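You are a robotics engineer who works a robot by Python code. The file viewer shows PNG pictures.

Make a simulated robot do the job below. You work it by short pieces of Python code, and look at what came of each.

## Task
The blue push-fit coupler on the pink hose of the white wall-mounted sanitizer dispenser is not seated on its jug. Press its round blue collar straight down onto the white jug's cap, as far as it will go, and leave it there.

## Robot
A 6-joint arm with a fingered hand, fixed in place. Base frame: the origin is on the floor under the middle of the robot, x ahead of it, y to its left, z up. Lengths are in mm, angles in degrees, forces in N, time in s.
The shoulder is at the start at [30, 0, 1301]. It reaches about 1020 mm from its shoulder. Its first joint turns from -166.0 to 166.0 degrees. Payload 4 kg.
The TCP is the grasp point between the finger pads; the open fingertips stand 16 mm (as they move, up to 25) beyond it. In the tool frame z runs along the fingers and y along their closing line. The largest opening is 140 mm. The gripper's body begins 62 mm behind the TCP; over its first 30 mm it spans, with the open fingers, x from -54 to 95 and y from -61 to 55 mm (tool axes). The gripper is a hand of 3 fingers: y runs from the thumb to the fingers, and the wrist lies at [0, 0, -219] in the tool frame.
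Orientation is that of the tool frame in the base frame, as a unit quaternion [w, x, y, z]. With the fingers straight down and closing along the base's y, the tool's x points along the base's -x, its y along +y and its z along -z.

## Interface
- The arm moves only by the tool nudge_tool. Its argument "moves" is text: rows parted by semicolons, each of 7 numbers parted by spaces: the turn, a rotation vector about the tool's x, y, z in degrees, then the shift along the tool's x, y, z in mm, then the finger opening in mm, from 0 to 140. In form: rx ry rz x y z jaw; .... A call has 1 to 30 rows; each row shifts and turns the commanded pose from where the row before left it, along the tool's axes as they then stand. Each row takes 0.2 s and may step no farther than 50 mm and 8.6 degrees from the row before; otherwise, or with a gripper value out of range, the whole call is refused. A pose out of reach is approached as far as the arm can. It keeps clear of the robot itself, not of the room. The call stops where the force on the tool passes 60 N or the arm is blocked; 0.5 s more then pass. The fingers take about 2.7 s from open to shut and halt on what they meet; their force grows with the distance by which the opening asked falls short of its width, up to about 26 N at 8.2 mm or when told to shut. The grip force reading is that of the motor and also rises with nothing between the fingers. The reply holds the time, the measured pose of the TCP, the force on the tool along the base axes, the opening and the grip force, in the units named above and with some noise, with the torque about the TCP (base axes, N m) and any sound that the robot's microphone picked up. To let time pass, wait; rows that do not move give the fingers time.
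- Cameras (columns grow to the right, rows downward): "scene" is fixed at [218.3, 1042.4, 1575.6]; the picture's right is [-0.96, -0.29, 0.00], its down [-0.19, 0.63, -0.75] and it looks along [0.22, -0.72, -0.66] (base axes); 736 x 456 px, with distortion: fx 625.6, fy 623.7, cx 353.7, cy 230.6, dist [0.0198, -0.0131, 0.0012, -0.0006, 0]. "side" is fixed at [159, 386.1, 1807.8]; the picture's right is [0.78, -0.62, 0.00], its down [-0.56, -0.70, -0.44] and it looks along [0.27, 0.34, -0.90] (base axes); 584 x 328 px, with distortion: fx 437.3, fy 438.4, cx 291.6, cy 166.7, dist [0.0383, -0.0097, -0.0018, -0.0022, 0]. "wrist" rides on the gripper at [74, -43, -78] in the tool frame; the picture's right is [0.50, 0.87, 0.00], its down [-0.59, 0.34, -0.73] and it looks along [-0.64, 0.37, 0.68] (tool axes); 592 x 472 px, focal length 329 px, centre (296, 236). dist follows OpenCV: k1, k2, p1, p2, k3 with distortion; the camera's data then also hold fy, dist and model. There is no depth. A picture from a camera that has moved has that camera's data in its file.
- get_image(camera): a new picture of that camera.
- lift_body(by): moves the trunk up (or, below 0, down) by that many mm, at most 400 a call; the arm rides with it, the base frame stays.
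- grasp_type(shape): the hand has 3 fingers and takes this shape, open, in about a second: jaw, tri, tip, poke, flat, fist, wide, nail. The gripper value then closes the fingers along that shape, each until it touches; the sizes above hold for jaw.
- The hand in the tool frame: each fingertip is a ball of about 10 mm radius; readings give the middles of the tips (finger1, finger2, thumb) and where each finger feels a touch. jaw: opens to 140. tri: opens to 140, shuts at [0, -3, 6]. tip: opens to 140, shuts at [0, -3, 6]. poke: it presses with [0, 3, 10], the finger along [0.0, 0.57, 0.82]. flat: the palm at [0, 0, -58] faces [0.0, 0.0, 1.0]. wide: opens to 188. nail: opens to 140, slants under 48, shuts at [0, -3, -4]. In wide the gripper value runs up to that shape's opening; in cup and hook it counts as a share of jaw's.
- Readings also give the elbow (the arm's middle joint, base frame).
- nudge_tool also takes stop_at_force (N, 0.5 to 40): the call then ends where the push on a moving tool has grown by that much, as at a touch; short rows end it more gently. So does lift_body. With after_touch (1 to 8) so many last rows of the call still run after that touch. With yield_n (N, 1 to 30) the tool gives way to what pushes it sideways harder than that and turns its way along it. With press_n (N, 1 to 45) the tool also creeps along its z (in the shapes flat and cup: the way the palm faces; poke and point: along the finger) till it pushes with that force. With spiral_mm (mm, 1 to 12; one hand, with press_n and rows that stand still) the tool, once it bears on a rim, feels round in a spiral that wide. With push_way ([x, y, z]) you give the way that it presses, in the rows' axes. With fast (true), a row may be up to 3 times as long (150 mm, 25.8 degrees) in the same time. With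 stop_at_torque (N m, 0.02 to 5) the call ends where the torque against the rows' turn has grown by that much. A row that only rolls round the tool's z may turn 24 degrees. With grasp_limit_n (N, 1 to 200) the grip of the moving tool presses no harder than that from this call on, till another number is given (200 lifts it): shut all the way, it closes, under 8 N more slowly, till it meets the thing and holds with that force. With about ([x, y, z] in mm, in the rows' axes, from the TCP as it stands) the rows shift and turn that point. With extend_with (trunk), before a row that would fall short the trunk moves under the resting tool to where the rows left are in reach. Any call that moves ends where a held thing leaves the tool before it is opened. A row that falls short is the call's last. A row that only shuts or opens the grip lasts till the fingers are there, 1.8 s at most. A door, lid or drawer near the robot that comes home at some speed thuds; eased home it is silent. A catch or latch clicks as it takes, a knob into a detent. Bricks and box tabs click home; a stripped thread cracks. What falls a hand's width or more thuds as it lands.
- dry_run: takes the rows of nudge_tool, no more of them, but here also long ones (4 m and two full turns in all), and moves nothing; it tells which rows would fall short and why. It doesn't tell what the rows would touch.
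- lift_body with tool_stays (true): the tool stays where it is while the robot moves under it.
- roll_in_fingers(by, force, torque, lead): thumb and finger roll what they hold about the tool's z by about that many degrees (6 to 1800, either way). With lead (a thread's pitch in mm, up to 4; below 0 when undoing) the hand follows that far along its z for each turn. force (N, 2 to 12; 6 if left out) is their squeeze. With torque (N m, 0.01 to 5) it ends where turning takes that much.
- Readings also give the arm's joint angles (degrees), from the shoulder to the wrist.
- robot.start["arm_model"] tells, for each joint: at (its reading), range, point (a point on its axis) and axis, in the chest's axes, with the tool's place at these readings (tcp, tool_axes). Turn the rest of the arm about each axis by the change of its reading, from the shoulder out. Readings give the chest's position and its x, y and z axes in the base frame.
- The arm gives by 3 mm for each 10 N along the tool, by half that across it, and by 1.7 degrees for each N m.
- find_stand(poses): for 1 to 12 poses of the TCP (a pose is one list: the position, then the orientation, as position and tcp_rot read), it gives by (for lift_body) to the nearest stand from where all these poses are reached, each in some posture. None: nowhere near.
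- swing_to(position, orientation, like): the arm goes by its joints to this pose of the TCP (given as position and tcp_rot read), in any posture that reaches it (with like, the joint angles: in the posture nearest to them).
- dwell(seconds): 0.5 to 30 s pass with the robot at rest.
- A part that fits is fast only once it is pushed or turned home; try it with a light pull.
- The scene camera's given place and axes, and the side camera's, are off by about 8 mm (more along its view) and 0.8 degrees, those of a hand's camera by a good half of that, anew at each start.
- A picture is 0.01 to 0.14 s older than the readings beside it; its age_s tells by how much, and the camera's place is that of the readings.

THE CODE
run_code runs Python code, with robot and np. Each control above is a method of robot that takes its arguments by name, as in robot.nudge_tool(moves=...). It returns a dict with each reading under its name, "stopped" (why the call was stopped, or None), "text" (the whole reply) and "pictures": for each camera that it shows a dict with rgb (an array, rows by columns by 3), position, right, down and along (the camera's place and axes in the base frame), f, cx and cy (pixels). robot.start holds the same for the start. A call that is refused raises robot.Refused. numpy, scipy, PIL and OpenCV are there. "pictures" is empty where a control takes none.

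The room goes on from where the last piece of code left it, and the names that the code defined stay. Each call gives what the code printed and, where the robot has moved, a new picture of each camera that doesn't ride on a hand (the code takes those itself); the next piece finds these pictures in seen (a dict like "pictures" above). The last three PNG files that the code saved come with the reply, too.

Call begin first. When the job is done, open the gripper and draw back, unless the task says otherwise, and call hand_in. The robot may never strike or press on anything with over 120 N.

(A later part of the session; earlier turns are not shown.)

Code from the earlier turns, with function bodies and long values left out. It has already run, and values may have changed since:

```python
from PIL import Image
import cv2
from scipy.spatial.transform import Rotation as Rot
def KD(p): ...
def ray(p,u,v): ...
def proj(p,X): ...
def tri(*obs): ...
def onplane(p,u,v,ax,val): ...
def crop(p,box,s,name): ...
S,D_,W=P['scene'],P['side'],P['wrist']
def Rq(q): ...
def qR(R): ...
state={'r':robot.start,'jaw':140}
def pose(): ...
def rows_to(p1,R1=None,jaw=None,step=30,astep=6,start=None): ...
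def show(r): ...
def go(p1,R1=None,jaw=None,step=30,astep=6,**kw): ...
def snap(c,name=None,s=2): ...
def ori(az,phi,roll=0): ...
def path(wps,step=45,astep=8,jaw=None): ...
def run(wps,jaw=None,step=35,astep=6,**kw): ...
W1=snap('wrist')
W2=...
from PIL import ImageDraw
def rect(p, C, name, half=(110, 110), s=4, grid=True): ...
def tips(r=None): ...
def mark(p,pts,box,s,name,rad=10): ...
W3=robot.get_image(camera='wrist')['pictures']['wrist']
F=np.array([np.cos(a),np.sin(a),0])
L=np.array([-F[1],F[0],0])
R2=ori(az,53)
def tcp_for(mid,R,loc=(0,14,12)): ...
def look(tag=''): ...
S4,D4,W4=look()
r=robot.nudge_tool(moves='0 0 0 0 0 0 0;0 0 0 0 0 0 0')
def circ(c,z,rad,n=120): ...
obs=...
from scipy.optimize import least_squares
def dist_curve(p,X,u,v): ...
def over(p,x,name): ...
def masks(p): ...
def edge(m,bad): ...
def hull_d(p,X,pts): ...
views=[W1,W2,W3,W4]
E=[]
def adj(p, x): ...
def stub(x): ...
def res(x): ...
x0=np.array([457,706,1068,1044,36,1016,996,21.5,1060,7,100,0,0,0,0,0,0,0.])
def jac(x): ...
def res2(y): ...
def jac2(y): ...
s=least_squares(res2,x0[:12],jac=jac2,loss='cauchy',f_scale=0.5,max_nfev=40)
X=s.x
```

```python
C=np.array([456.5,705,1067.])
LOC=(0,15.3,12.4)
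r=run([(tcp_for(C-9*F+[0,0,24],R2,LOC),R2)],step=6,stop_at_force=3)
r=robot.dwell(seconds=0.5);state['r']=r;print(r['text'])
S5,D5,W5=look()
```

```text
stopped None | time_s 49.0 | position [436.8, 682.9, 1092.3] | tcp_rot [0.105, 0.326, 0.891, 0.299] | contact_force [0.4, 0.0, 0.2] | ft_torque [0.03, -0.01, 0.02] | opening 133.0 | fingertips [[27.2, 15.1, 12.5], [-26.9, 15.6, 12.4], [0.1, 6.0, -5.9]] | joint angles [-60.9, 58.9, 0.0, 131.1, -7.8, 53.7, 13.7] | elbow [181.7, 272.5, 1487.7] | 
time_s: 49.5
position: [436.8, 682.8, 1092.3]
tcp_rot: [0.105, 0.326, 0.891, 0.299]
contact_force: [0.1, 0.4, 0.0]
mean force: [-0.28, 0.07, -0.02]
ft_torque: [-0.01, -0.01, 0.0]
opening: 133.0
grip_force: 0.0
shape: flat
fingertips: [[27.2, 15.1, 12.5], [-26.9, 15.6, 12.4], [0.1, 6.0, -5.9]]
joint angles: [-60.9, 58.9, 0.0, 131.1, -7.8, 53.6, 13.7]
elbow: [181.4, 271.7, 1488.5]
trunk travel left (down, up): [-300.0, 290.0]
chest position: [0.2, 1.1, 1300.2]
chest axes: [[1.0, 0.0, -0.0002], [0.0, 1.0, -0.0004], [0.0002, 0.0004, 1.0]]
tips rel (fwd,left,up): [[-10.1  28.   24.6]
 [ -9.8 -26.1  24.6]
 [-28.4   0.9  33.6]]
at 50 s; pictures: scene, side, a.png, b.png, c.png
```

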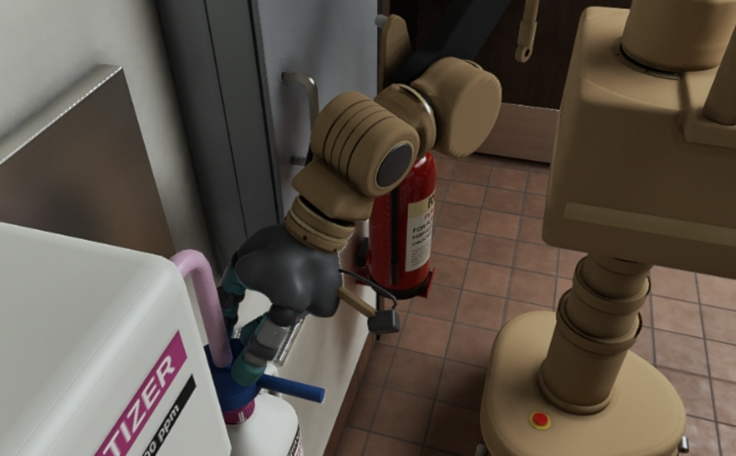

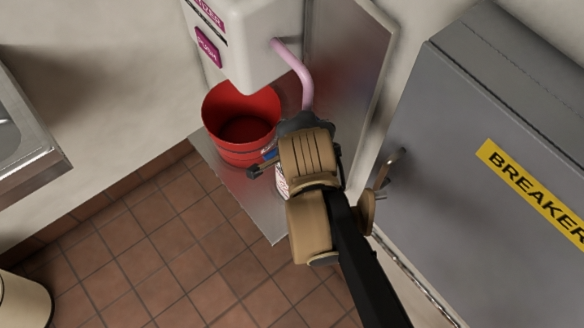

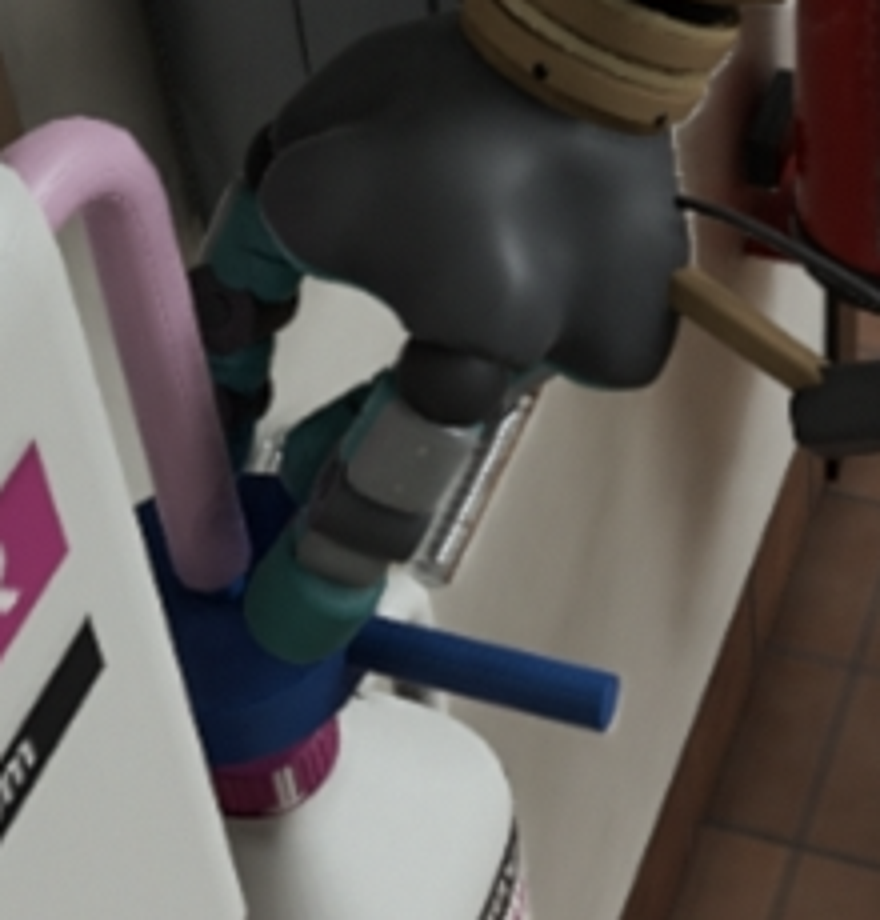

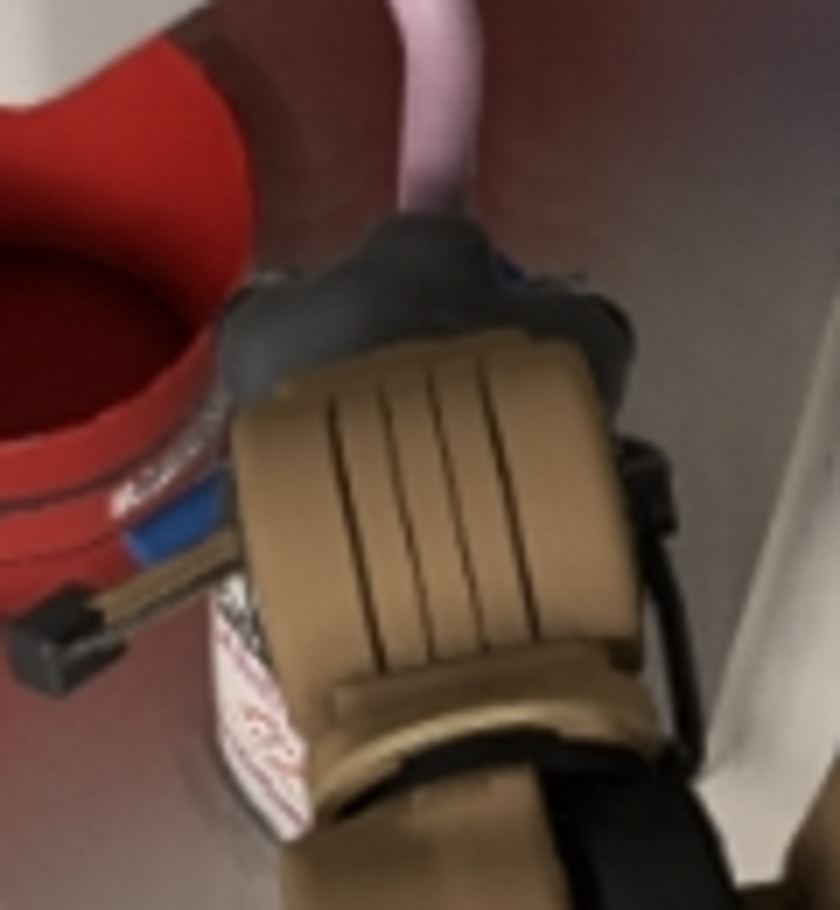

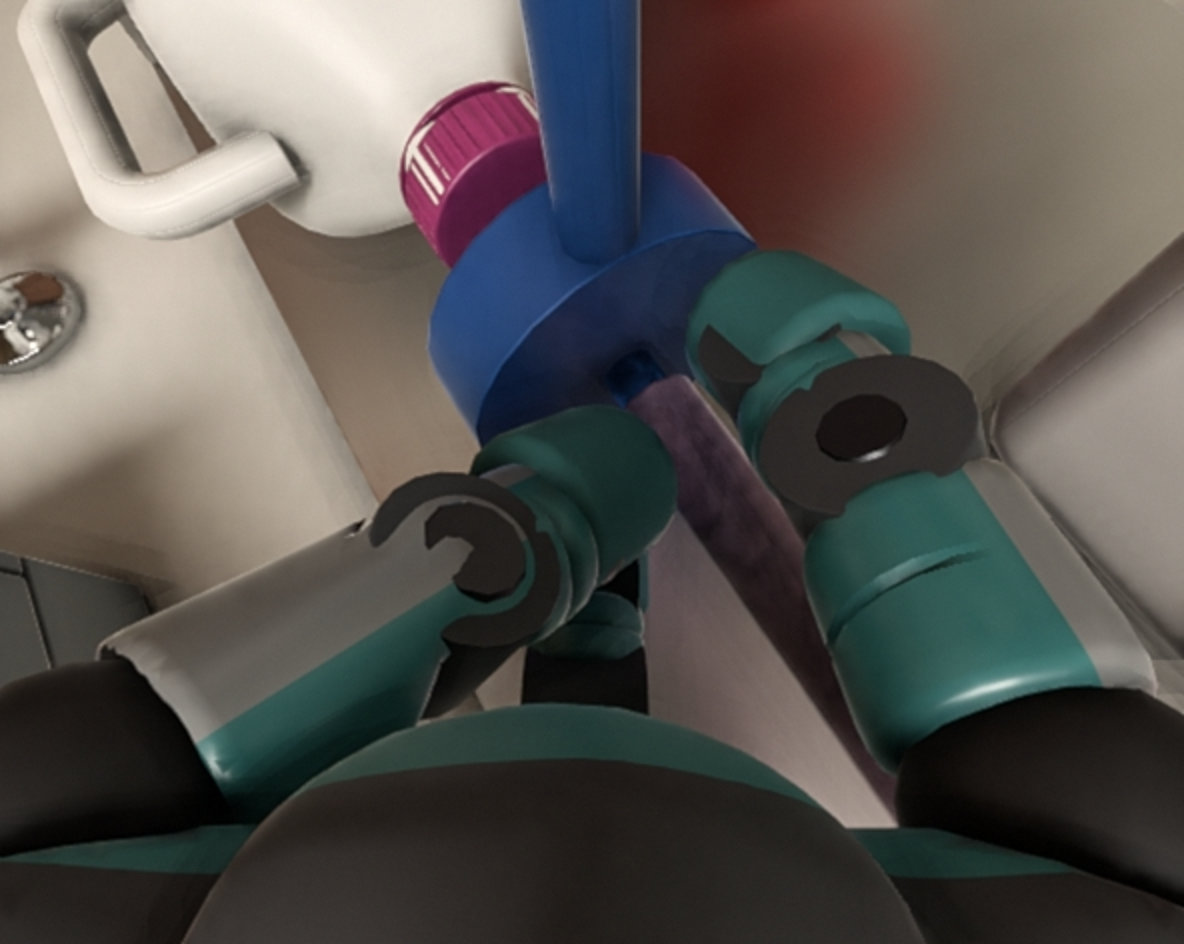

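```python
r=run([(tcp_for(C-4*F-0.5*L+[0,0,22],R2,LOC),R2)],step=3,stop_at_force=2)
def down(mm,step=2,jaw=0,**kw):
    p,R=pose();n=int(np.ceil(abs(mm)/step));d=R.inv().apply([0,0,-mm/n])
    r=robot.nudge_tool(moves=';'.join(['0 0 0 %.3f %.3f %.3f %d'%(*d,jaw)]*n),**kw);state['r']=r;return r
if r['stopped'] is None:
    r=down(16,step=1.5,stop_at_force=3);print(r['text'])
S6,D6,W6=look()
```

```text
stopped None | time_s 50.6 | position [441.4, 686.4, 1090.2] | tcp_rot [0.111, 0.325, 0.89, 0.299] | contact_force [0.1, -0.3, 0.3] | ft_torque [0.01, -0.01, 0.06] | opening 133.0 | fingertips [[27.2, 15.1, 12.5], [-26.9, 15.6, 12.4], [0.1, 6.0, -5.9]] | joint angles [-60.9, 59.9, 0.0, 130.5, -8.5, 53.7, 13.7] | elbow [182.9, 276.7, 1484.3] | 
time_s: 53.2
position: [441.8, 686.7, 1073.8]
tcp_rot: [0.112, 0.325, 0.89, 0.3]
contact_force: [-0.1, 0.6, 1.2]
ft_torque: [0.01, -0.04, -0.01]
opening: 133.0
grip_force: 0.1
shape: flat
fingertips: [[27.0, 15.8, 13.1], [-26.6, 16.4, 11.8], [0.1, 6.0, -5.9]]
touch: [[34.0, 12.8, 23.9], [-33.7, 13.0, 23.6], -]
joint angles: [-60.9, 61.7, 0.0, 132.0, -8.5, 53.6, 13.7]
elbow: [186.5, 282.5, 1472.3]
joints allow a turn about the tool's z of: [150.0, -180.0]
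trunk travel left (down, up): [-300.0, 290.0]
chest position: [-0.0, 1.0, 1300.2]
chest axes: [[1.0, 0.0001, -0.0001], [-0.0001, 1.0, -0.0003], [0.0001, 0.0003, 1.0]]
tips rel (fwd,left,up): [[ -2.9  26.4   5.9]
 [ -3.4 -27.2   7.5]
 [-22.3  -0.4  15.1]]
at 53 s; pictures: scene, side, a.png, b.png, c.png
```

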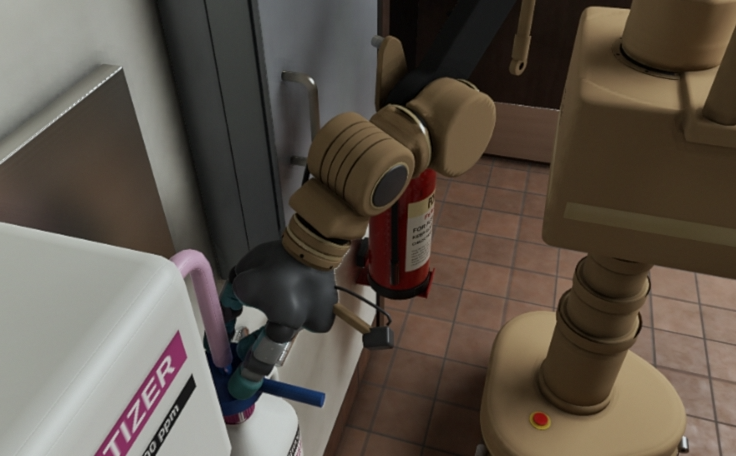

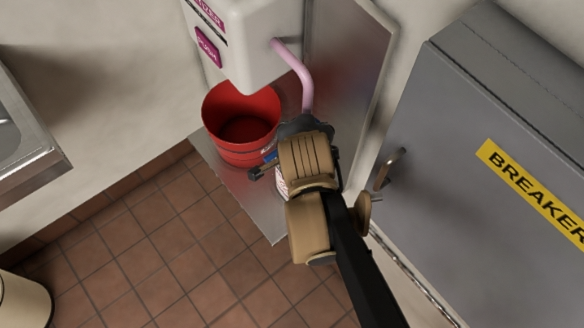

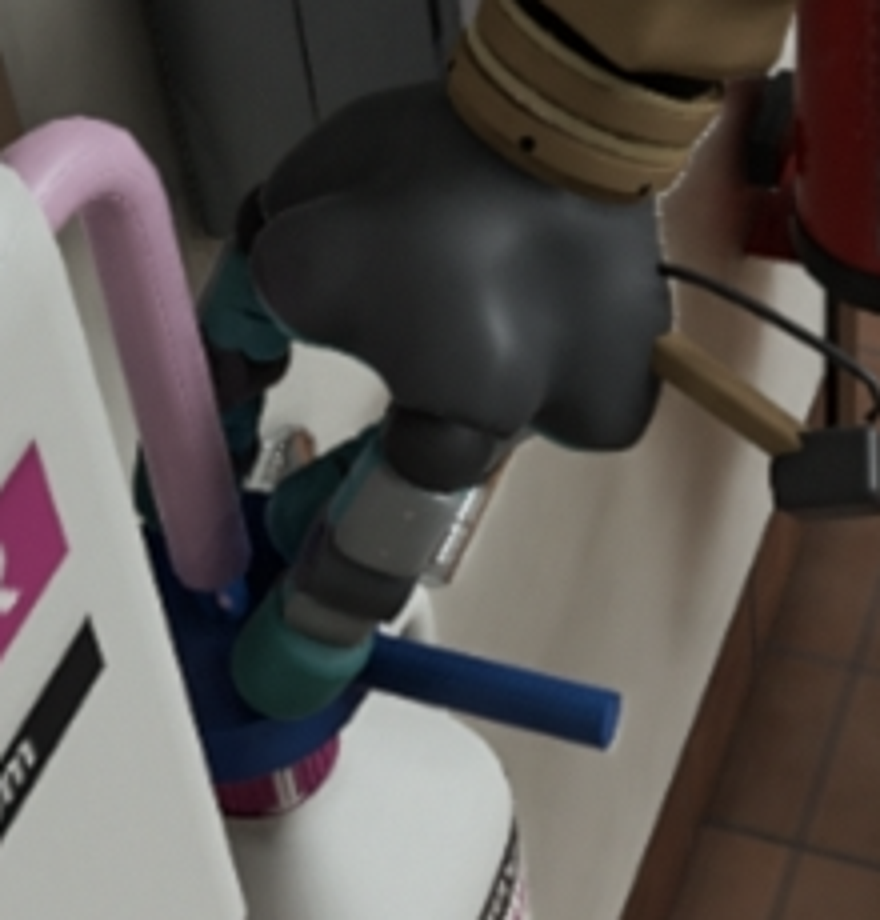

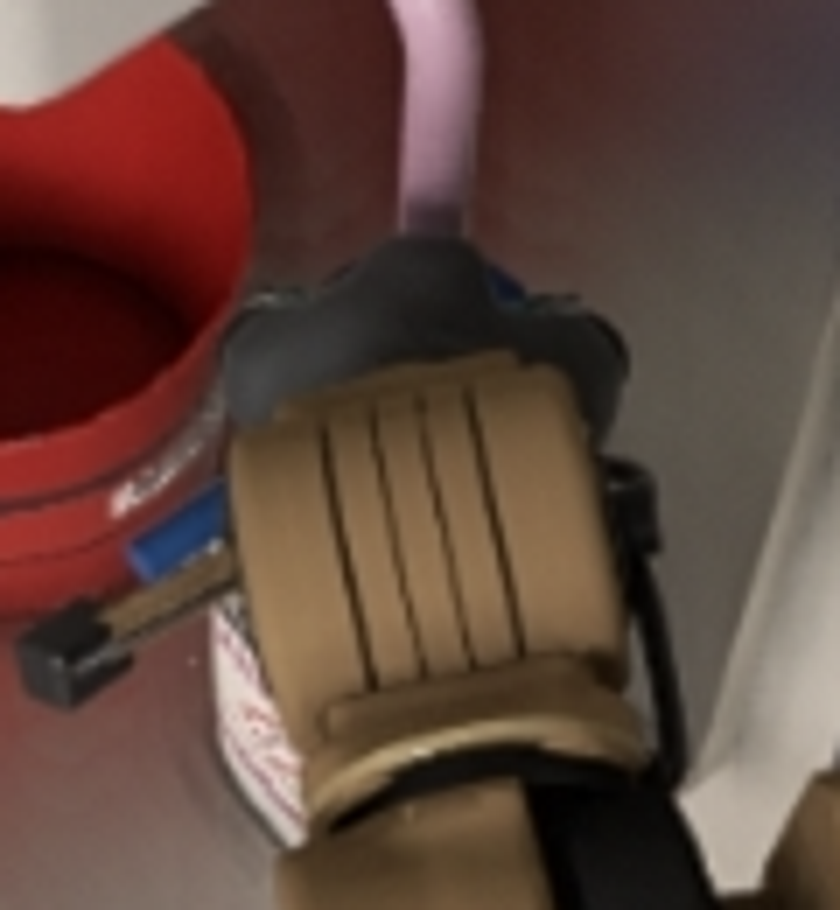

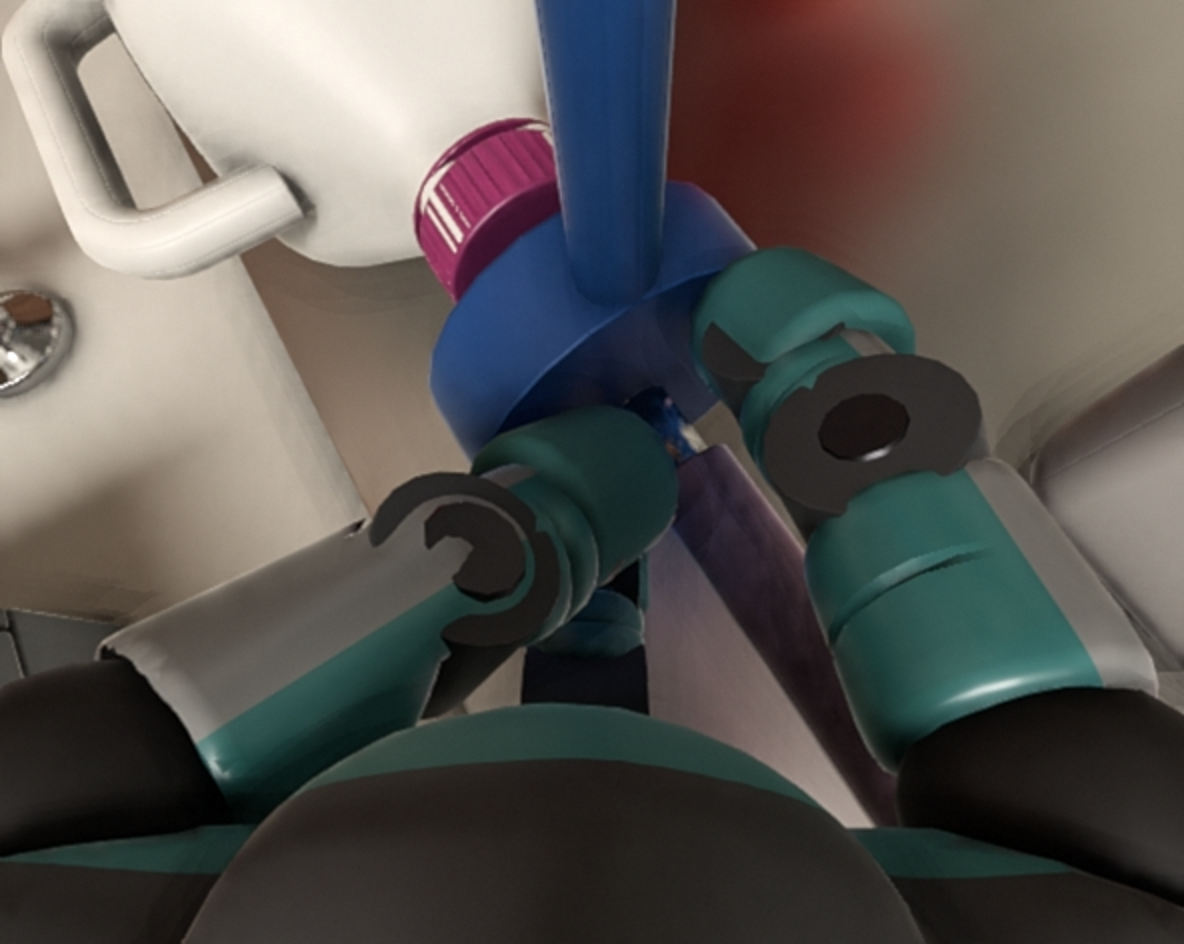

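```python
def brief(r):
    extra=[l for l in r['text'].split('\n') if l.split(':')[0] not in ('time_s','position','tcp_rot','contact_force','ft_torque','opening','grip_force','shape','fingertips','joint angles','elbow','trunk travel left (down, up)','chest position','chest axes',"joints allow a turn about the tool's z of")]
    print(r['stopped'],r['position'],r['contact_force'],r['ft_torque'],r['fingertips'],extra)
for i in range(7):
    r=down(4,step=1.4,stop_at_force=8);brief(r)
    if r['stopped'] or r['contact_force'][2]>8:break
S7,D7,W7=look()
```

```text
None [442.4, 686.9, 1069.4] [-1.4, 1.2, 0.6] [0.0, -0.07, -0.02] [[27.0, 15.8, 13.1], [-27.9, 15.9, 12.5], [0.1, 6.0, -5.9]] ['touch: [-, [-34.0, 13.2, 23.8], -]']
None [443.1, 686.4, 1066.4] [-0.2, 0.2, 1.7] [0.0, -0.09, 0.01] [[27.0, 15.8, 13.1], [-27.0, 14.5, 13.7], [0.1, 6.0, -5.9]] ['touch: [-, [-33.5, 13.2, 23.9], -]']
None [441.9, 687.3, 1059.7] [-0.9, -0.7, 0.7] [-0.03, -0.07, -0.01] [[27.0, 15.8, 13.1], [-26.9, 15.7, 11.7], [0.1, 6.0, -5.9]] ['touch: [-, [-32.9, 11.9, 24.0], -]']
None [442.2, 687.4, 1056.6] [-0.3, 0.2, 1.0] [0.02, -0.06, -0.02] [[27.0, 15.8, 13.1], [-26.9, 15.7, 11.7], [0.1, 6.0, -5.9]] ['touch: [-, [-34.1, 12.7, 24.3], -]']
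None [441.3, 687.0, 1054.4] [-0.8, 1.1, 1.8] [0.01, -0.05, 0.01] [[27.0, 15.8, 13.1], [-26.9, 15.7, 11.7], [0.1, 6.0, -5.9]] ['touch: [-, [-34.2, 12.3, 23.7], -]']
None [442.3, 686.8, 1048.6] [-0.9, -0.8, 1.2] [0.0, -0.05, 0.02] [[27.0, 15.8, 13.1], [-26.9, 15.7, 11.7], [0.1, 6.0, -5.9]] ['touch: [-, [-34.2, 11.2, 24.1], -]']
None [442.5, 686.8, 1043.3] [0.1, -0.4, 1.6] [0.02, -0.07, -0.01] [[27.0, 15.8, 13.1], [-26.6, 15.9, 12.8], [0.1, 6.0, -5.9]] ['touch: [-, [-33.8, 12.1, 23.8], -]']
tips rel (fwd,left,up): [[ -2.4  26.  -24.7]
 [ -2.6 -27.6 -24.1]
 [-21.7  -0.8 -15.4]]
at 60 s; pictures: scene, side, a.png, b.png, c.png
```

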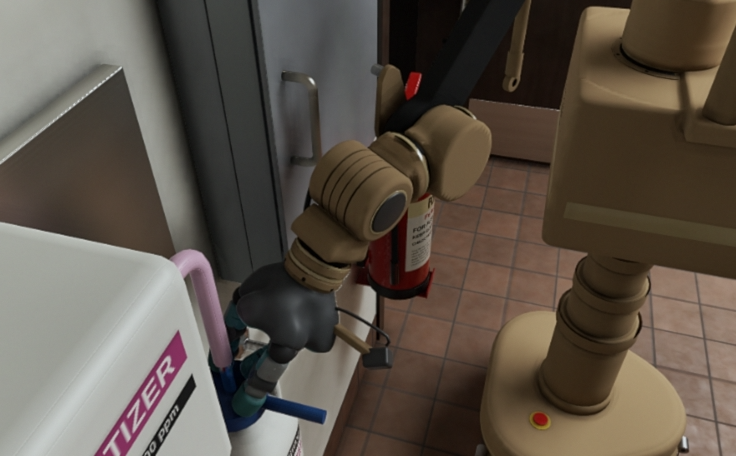

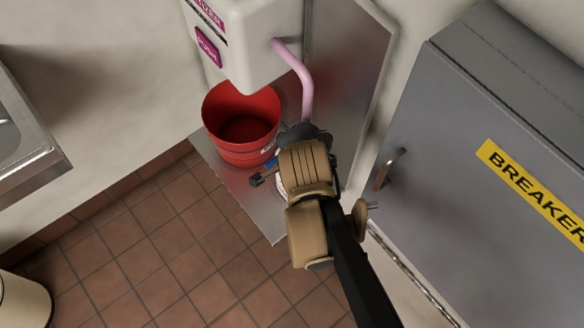

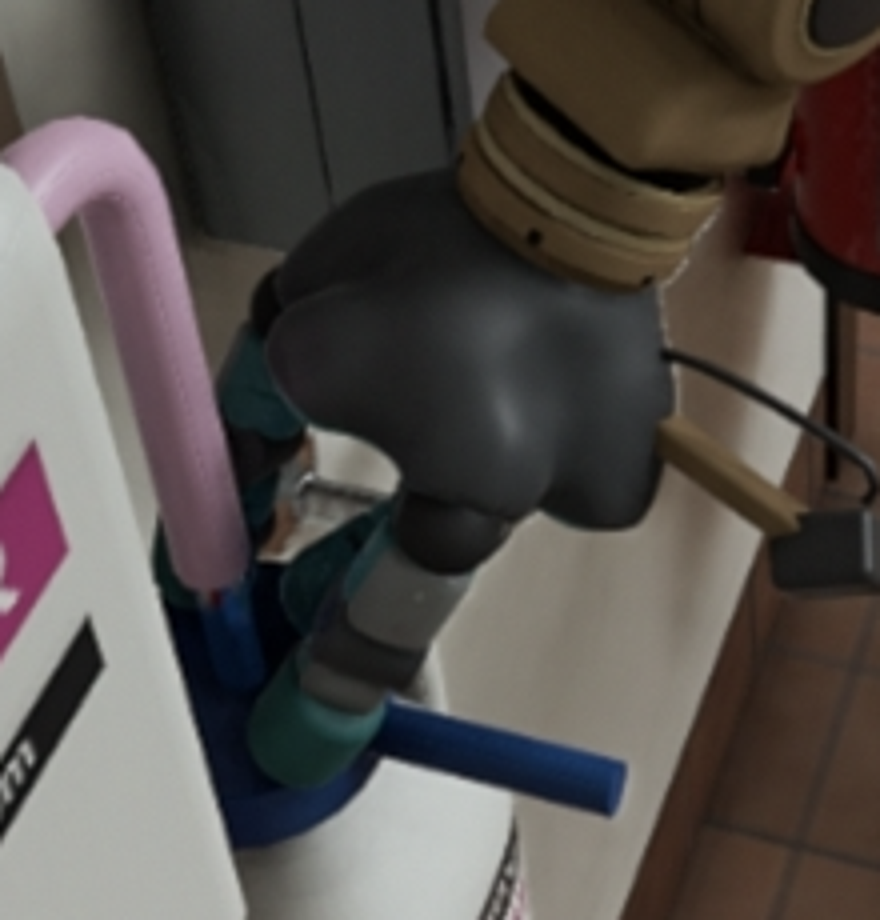

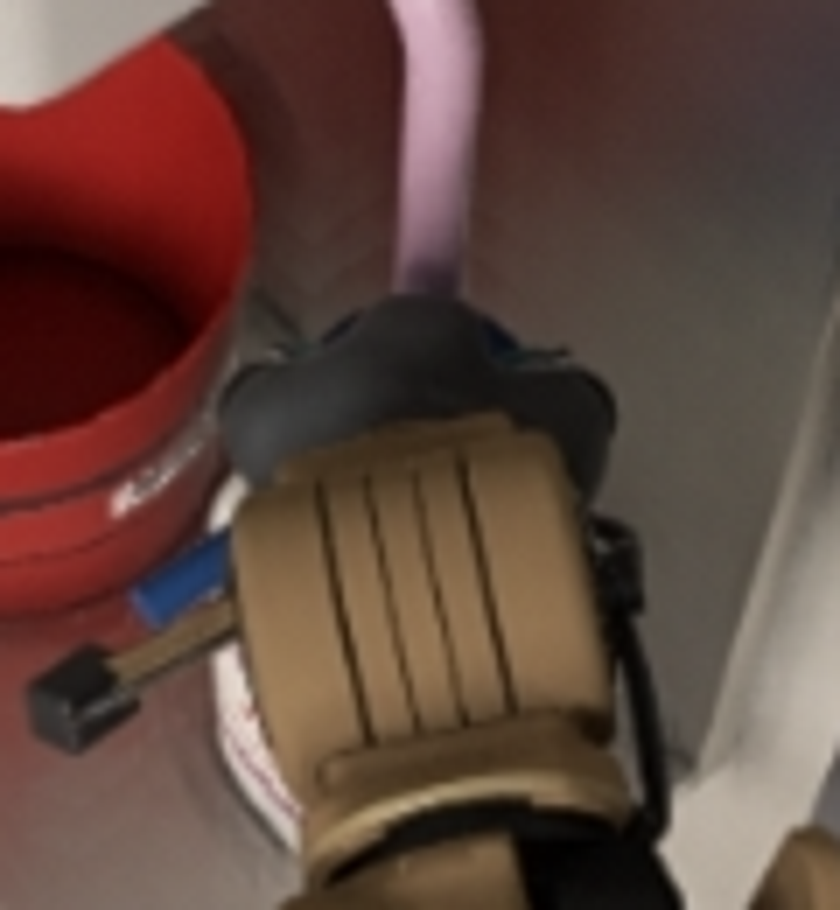

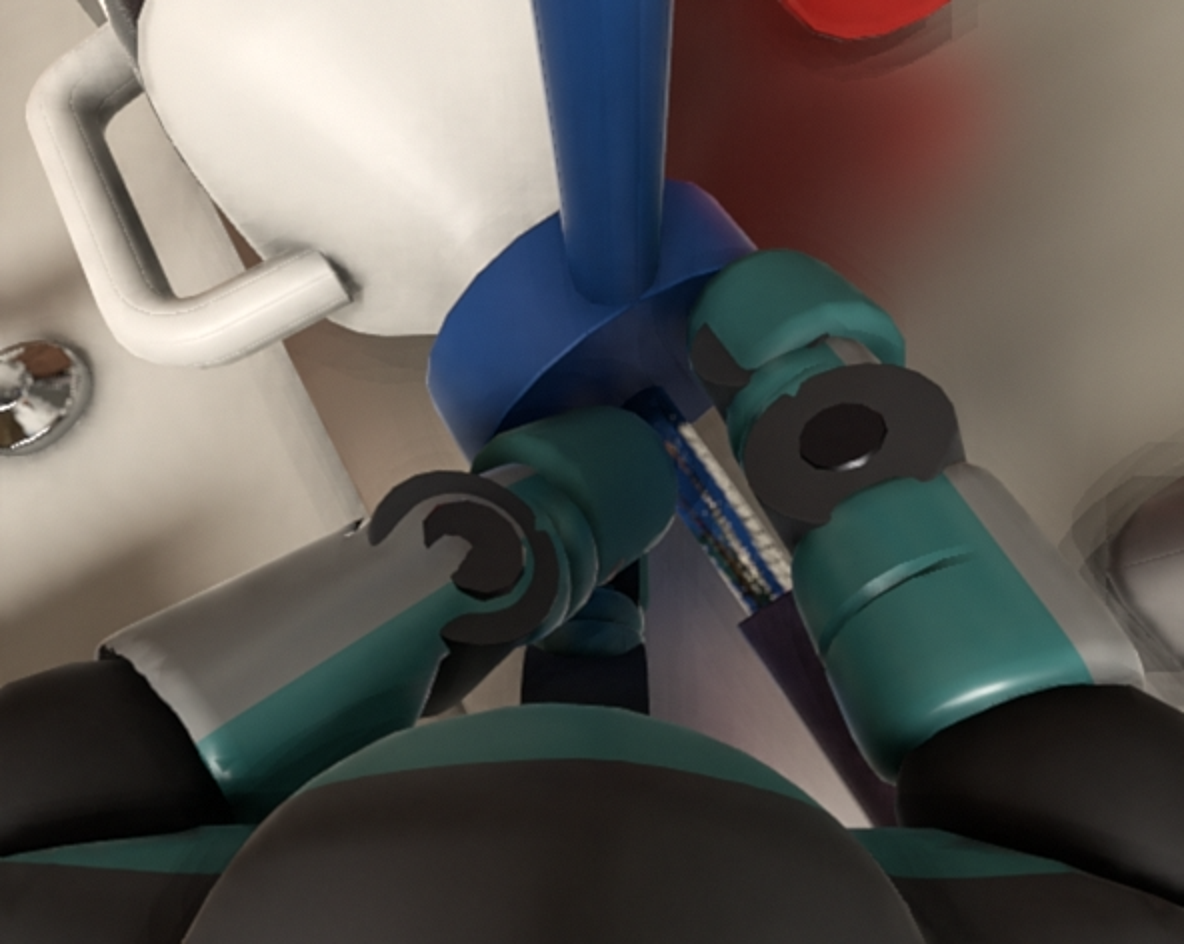

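```python
for i in range(6):
    r=down(3,step=1,stop_at_force=8);brief(r)
    if r['stopped'] or r['contact_force'][2]>8:break
S8,D8,W8=look()
```

```text
None [442.8, 688.0, 1041.9] [-0.8, -0.3, 2.0] [-0.03, -0.04, 0.0] [[27.0, 15.8, 13.1], [-26.6, 15.9, 12.8], [0.1, 6.0, -5.9]] ['touch: [-, [-34.7, 11.5, 24.2], -]']
None [441.1, 686.8, 1041.1] [-0.4, 1.2, 6.1] [0.0, -0.22, 0.08] [[27.0, 15.8, 13.1], [-26.6, 15.9, 12.8], [0.1, 6.0, -5.9]] ['touch: [-, [-33.9, 12.7, 24.2], -]']
None [439.8, 687.1, 1039.8] [-2.0, 1.0, 9.8] [0.12, -0.27, 0.07] [[27.3, 14.4, 13.0], [-26.6, 15.9, 12.8], [0.1, 6.0, -5.9]] ['touch: [[30.0, 12.8, 22.1], [-35.5, 12.8, 23.2], -]']
tips rel (fwd,left,up): [[ -5.1  28.5 -29.1]
 [ -4.1 -25.3 -27.2]
 [-23.3   1.5 -18.9]]
at 63 s; pictures: scene, side, a.png, b.png, c.png
```

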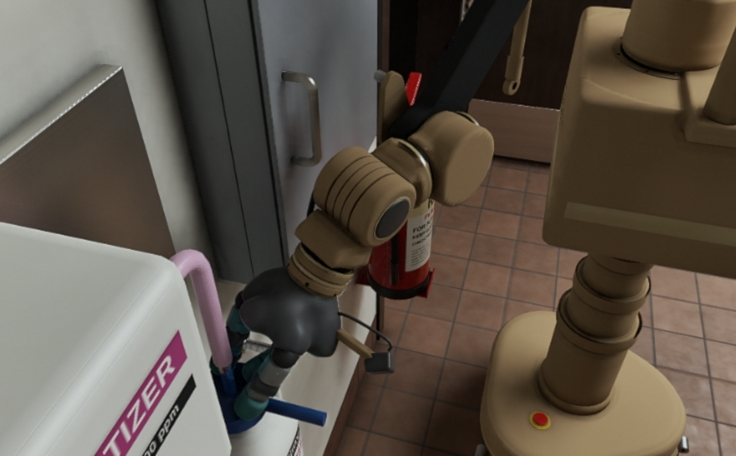

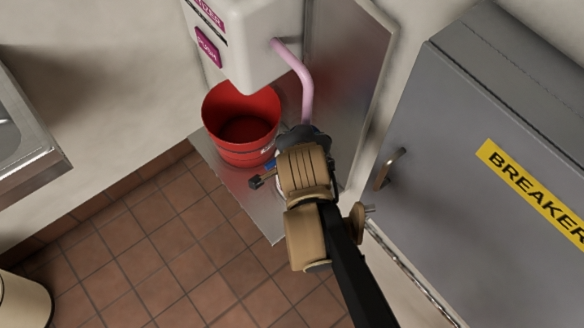

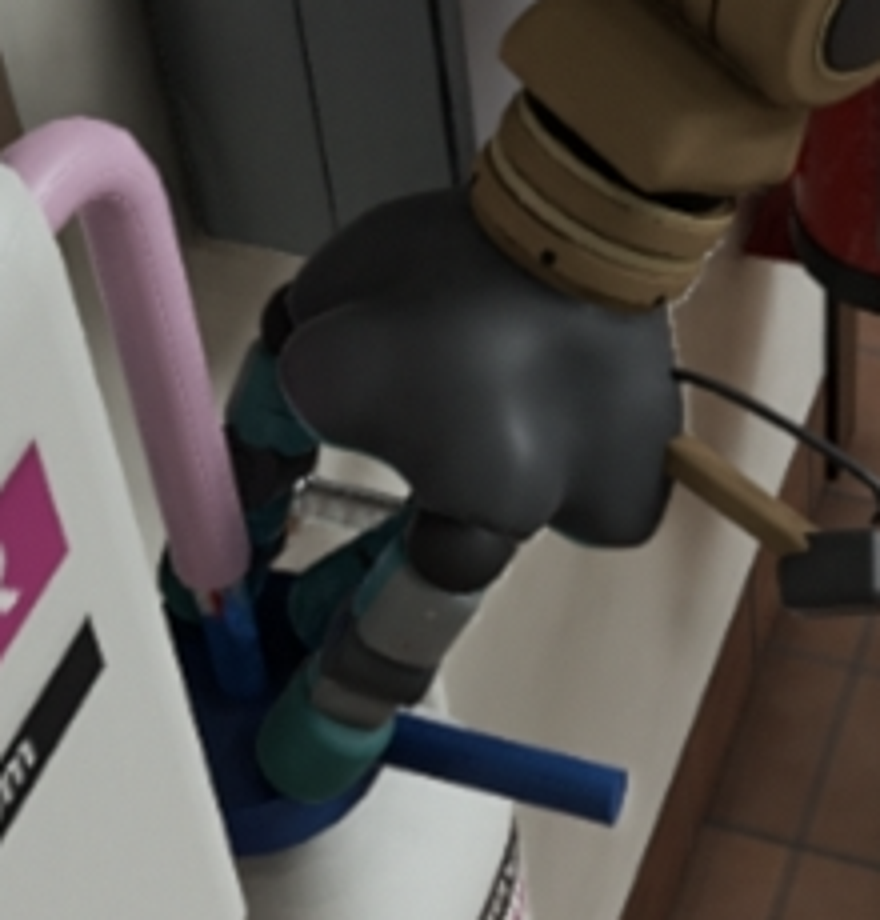

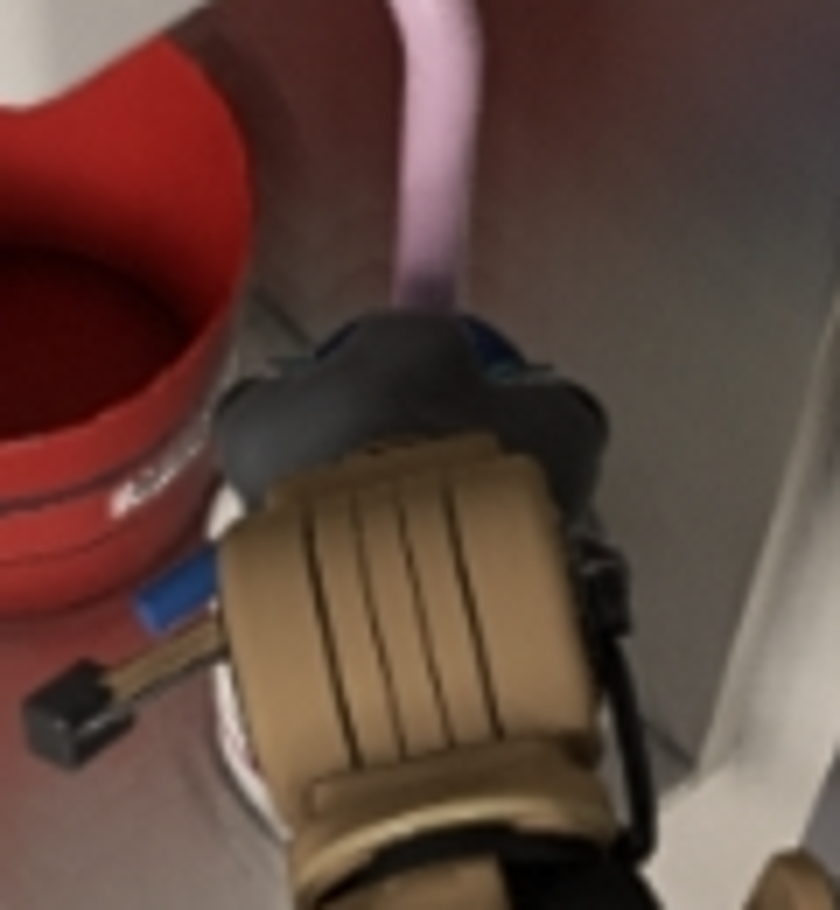

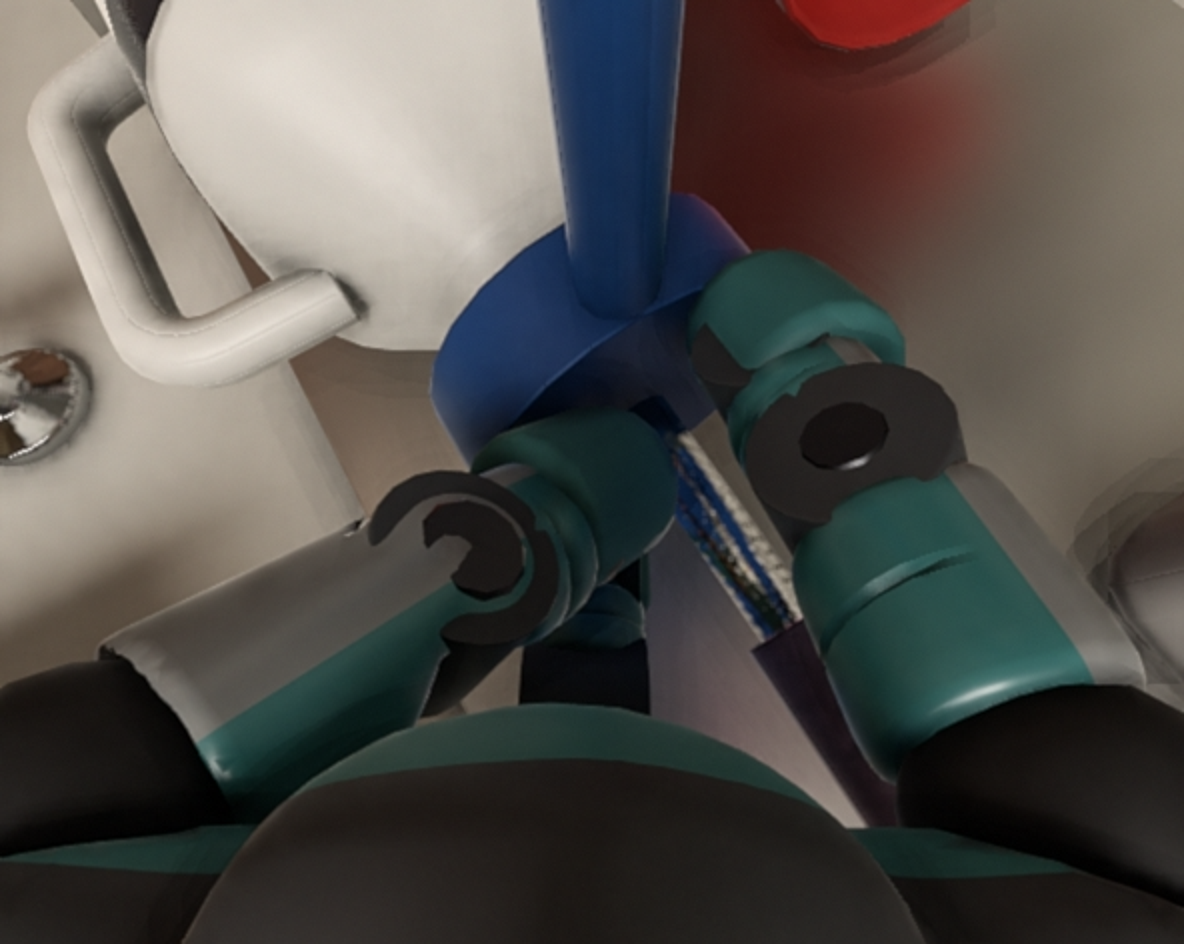

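```python
def stubv(p=None):
    p=p or robot.get_image(camera='scene')['pictures']['scene']
    a=p['rgb'][370:445,300:316].astype(float);w=np.clip(a[...,2]-a[...,0]-8,0,25)
    return round(float((w.sum(1)*np.arange(370,445)).sum()/w.sum()),2)
print([stubv(p) for p in (S,S5,S6,S7,S8)])
for i in range(7):
    p,R=pose();d=R.inv().apply(np.array([0,0,-1.])+0.15*F-0.15*L)
    r=robot.nudge_tool(moves=';'.join(['0 0 0 %.3f %.3f %.3f 0'%tuple(d)]*2),stop_at_force=10);state['r']=r
    brief(r);print('   stub',stubv())
    if r['contact_force'][2]>25:break
r=robot.dwell(seconds=1);state['r']=r;brief(r);print(stubv())
S9,D9,W9=look()
```

```text
[390.79, 390.8, 395.18, 411.67, 413.78]
None [441.8, 687.1, 1041.0] [-2.5, 2.5, 15.7] [-0.01, -0.64, 0.11] [[29.7, 16.5, 13.0], [-28.0, 15.2, 12.8], [0.1, 6.0, -5.9]] ['touch: [[30.5, 11.3, 21.2], [-35.3, 13.2, 24.4], -]']
   stub 413.76
None [441.4, 687.1, 1040.6] [-1.4, 3.5, 20.5] [0.02, -0.78, 0.17] [[28.4, 16.2, 12.4], [-29.8, 17.3, 12.2], [0.1, 6.0, -5.9]] ['touch: [[29.9, 12.5, 21.5], [-35.6, 13.9, 23.8], -]']
   stub 413.75
None [439.9, 686.1, 1039.1] [-2.5, 3.7, 25.4] [0.13, -0.87, 0.15] [[28.4, 16.2, 12.4], [-28.2, 15.8, 12.8], [0.1, 6.0, -5.9]] ['touch: [[29.8, 13.1, 22.5], [-36.3, 14.0, 24.6], -]']
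   stub 413.78
None [441.4, 686.5, 1038.2] [-2.9, 3.4, 26.7] [0.12, -0.89, 0.1] [[27.2, 15.7, 13.0], [-28.2, 15.8, 12.8], [0.1, 6.0, -5.9]] ['mean force: [-1.91, 3.13, 24.91]', 'touch: [[29.5, 12.7, 20.7], [-34.4, 13.1, 23.8], -]']
413.81
tips rel (fwd,left,up): [[ -3.5  26.9 -29.9]
 [ -3.5 -28.5 -28.2]
 [-22.9   0.  -20.5]]
at 67 s; pictures: scene, side, a.png, b.png, c.png
```

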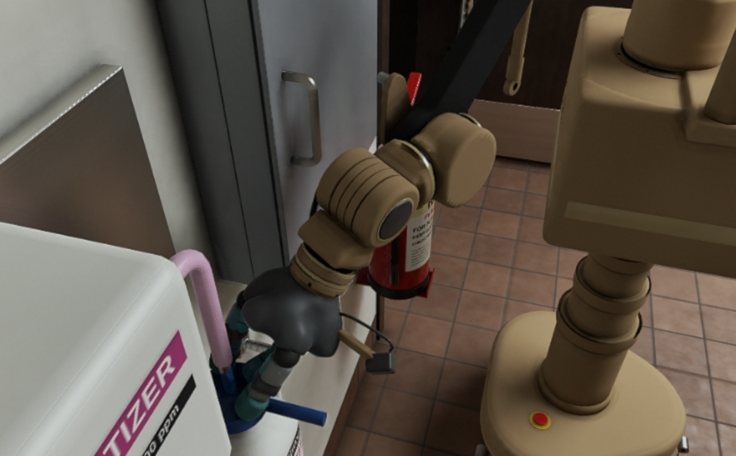

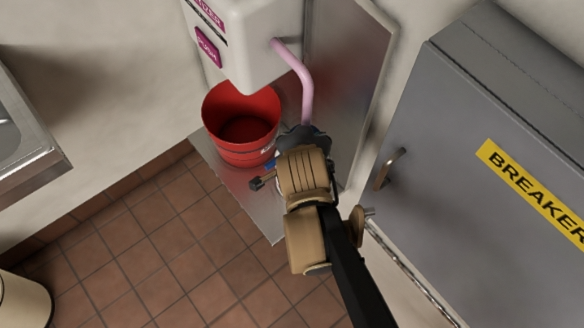

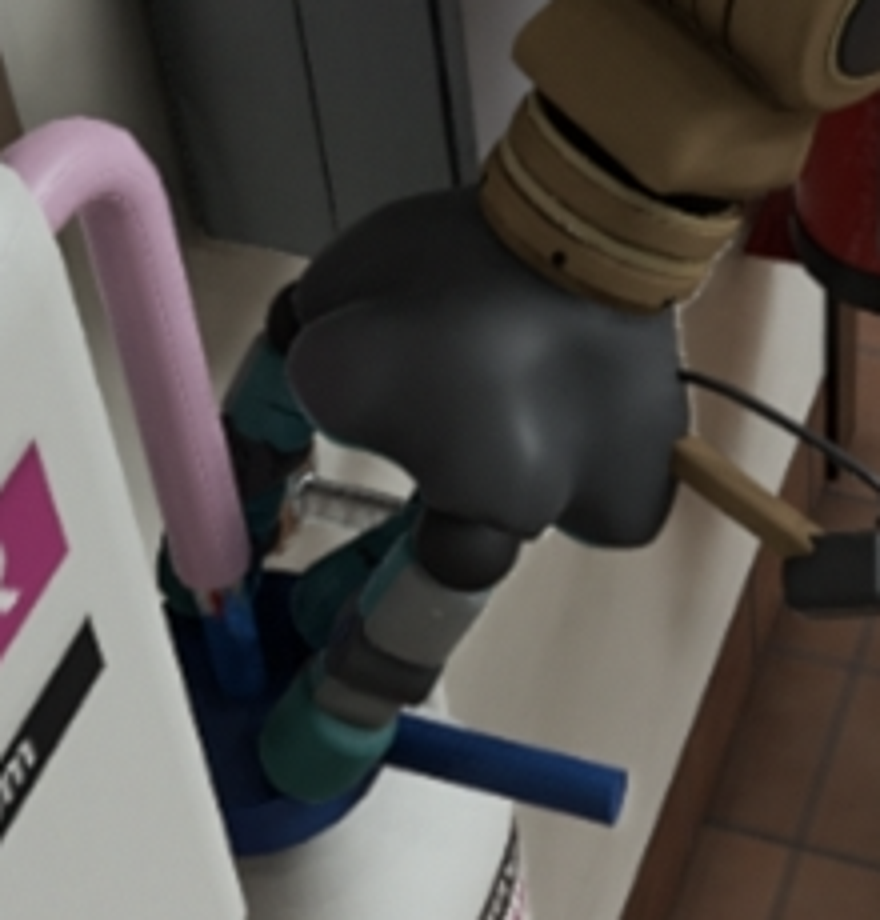

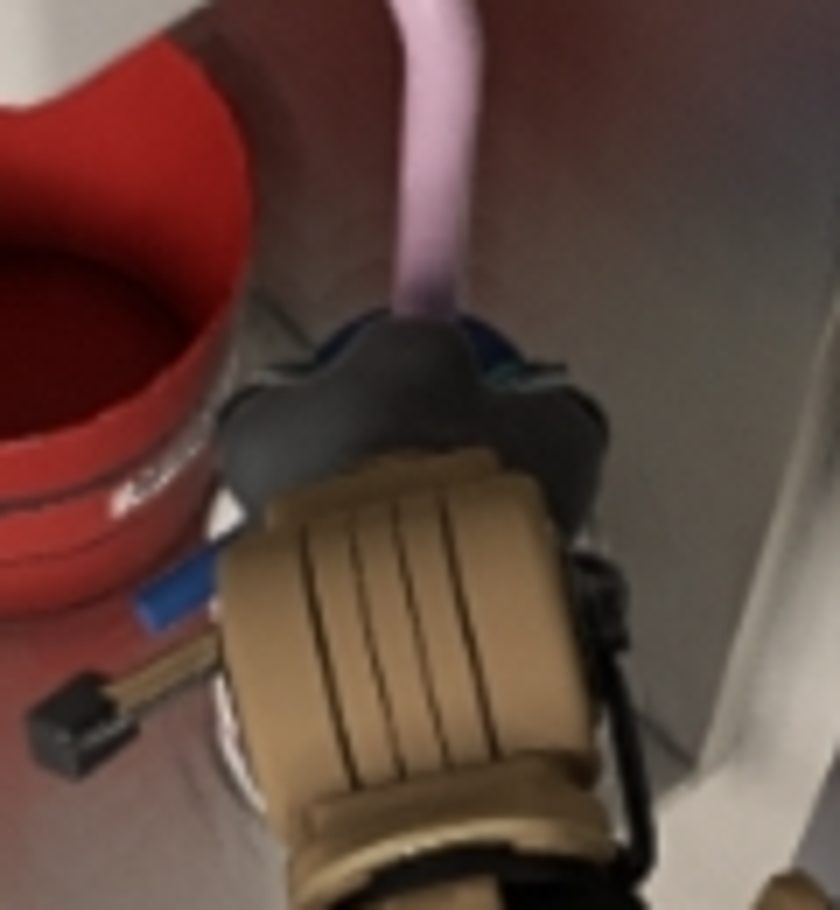

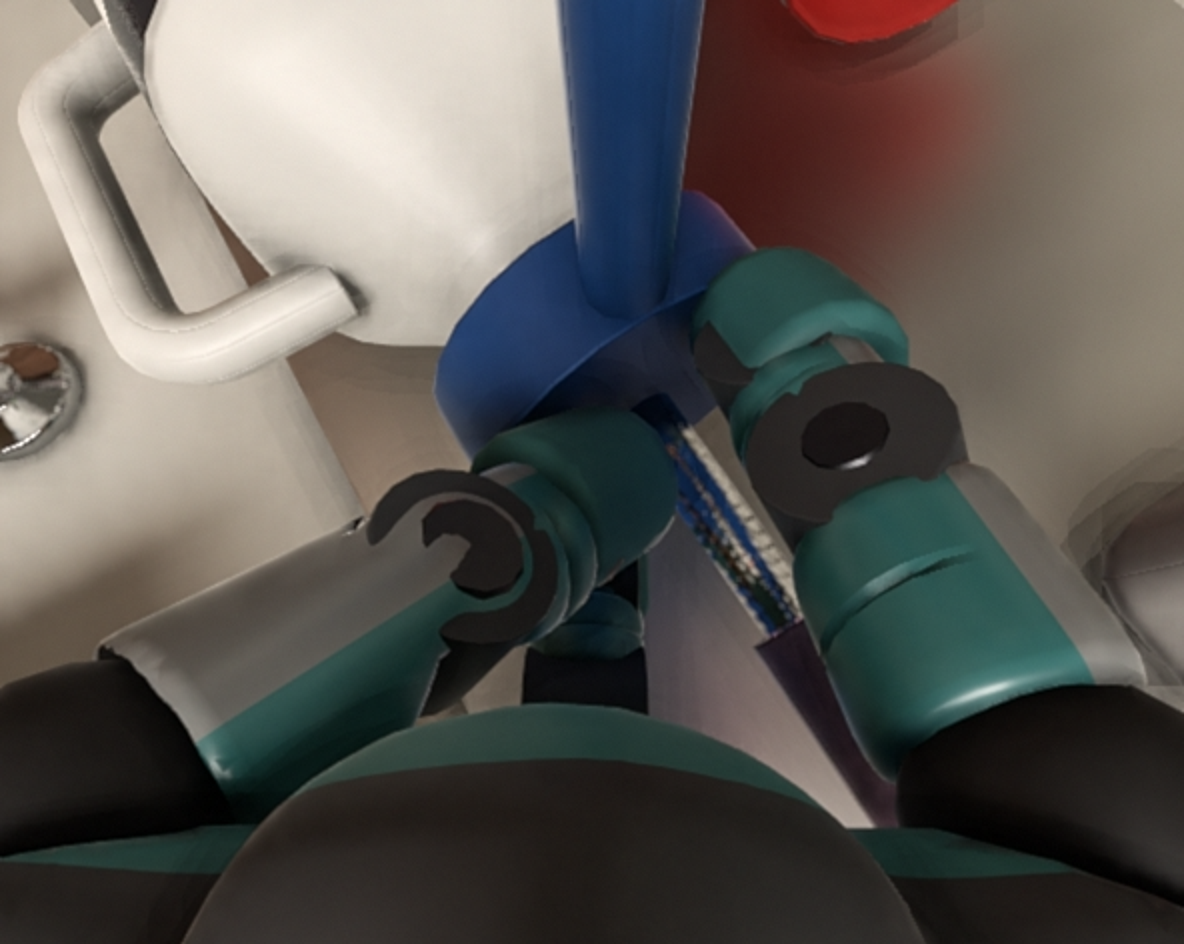

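```python
r=down(-28,step=3);brief(r);print(stubv())
r=robot.dwell(seconds=1);state['r']=r;print(stubv())
p,R=pose()
r=run([(p-70*F+[0,0,10],R2)],step=8,stop_at_force=4);print(stubv())
```

```text
None [444.4, 687.5, 1056.7] [-0.2, 0.3, -0.9] [-0.02, -0.02, 0.01] [[26.5, 14.9, 11.8], [-27.0, 16.1, 12.1], [0.1, 6.0, -5.9]] []
413.66
413.64
stopped None | time_s 73.3 | position [399.8, 633.7, 1067.1] | tcp_rot [0.109, 0.326, 0.891, 0.297] | contact_force [0.1, -0.3, -0.5] | ft_torque [0.04, 0.01, 0.03] | opening 132.9 | fingertips [[26.5, 14.9, 11.8], [-27.0, 16.1, 12.1], [0.1, 6.0, -5.9]] | joint angles [-61.9, 55.1, 0.0, 142.2, -8.8, 54.1, 14.9] | elbow [172.3, 260.2, 1506.7] | 
413.74
at 73 s; pictures: scene, side
```

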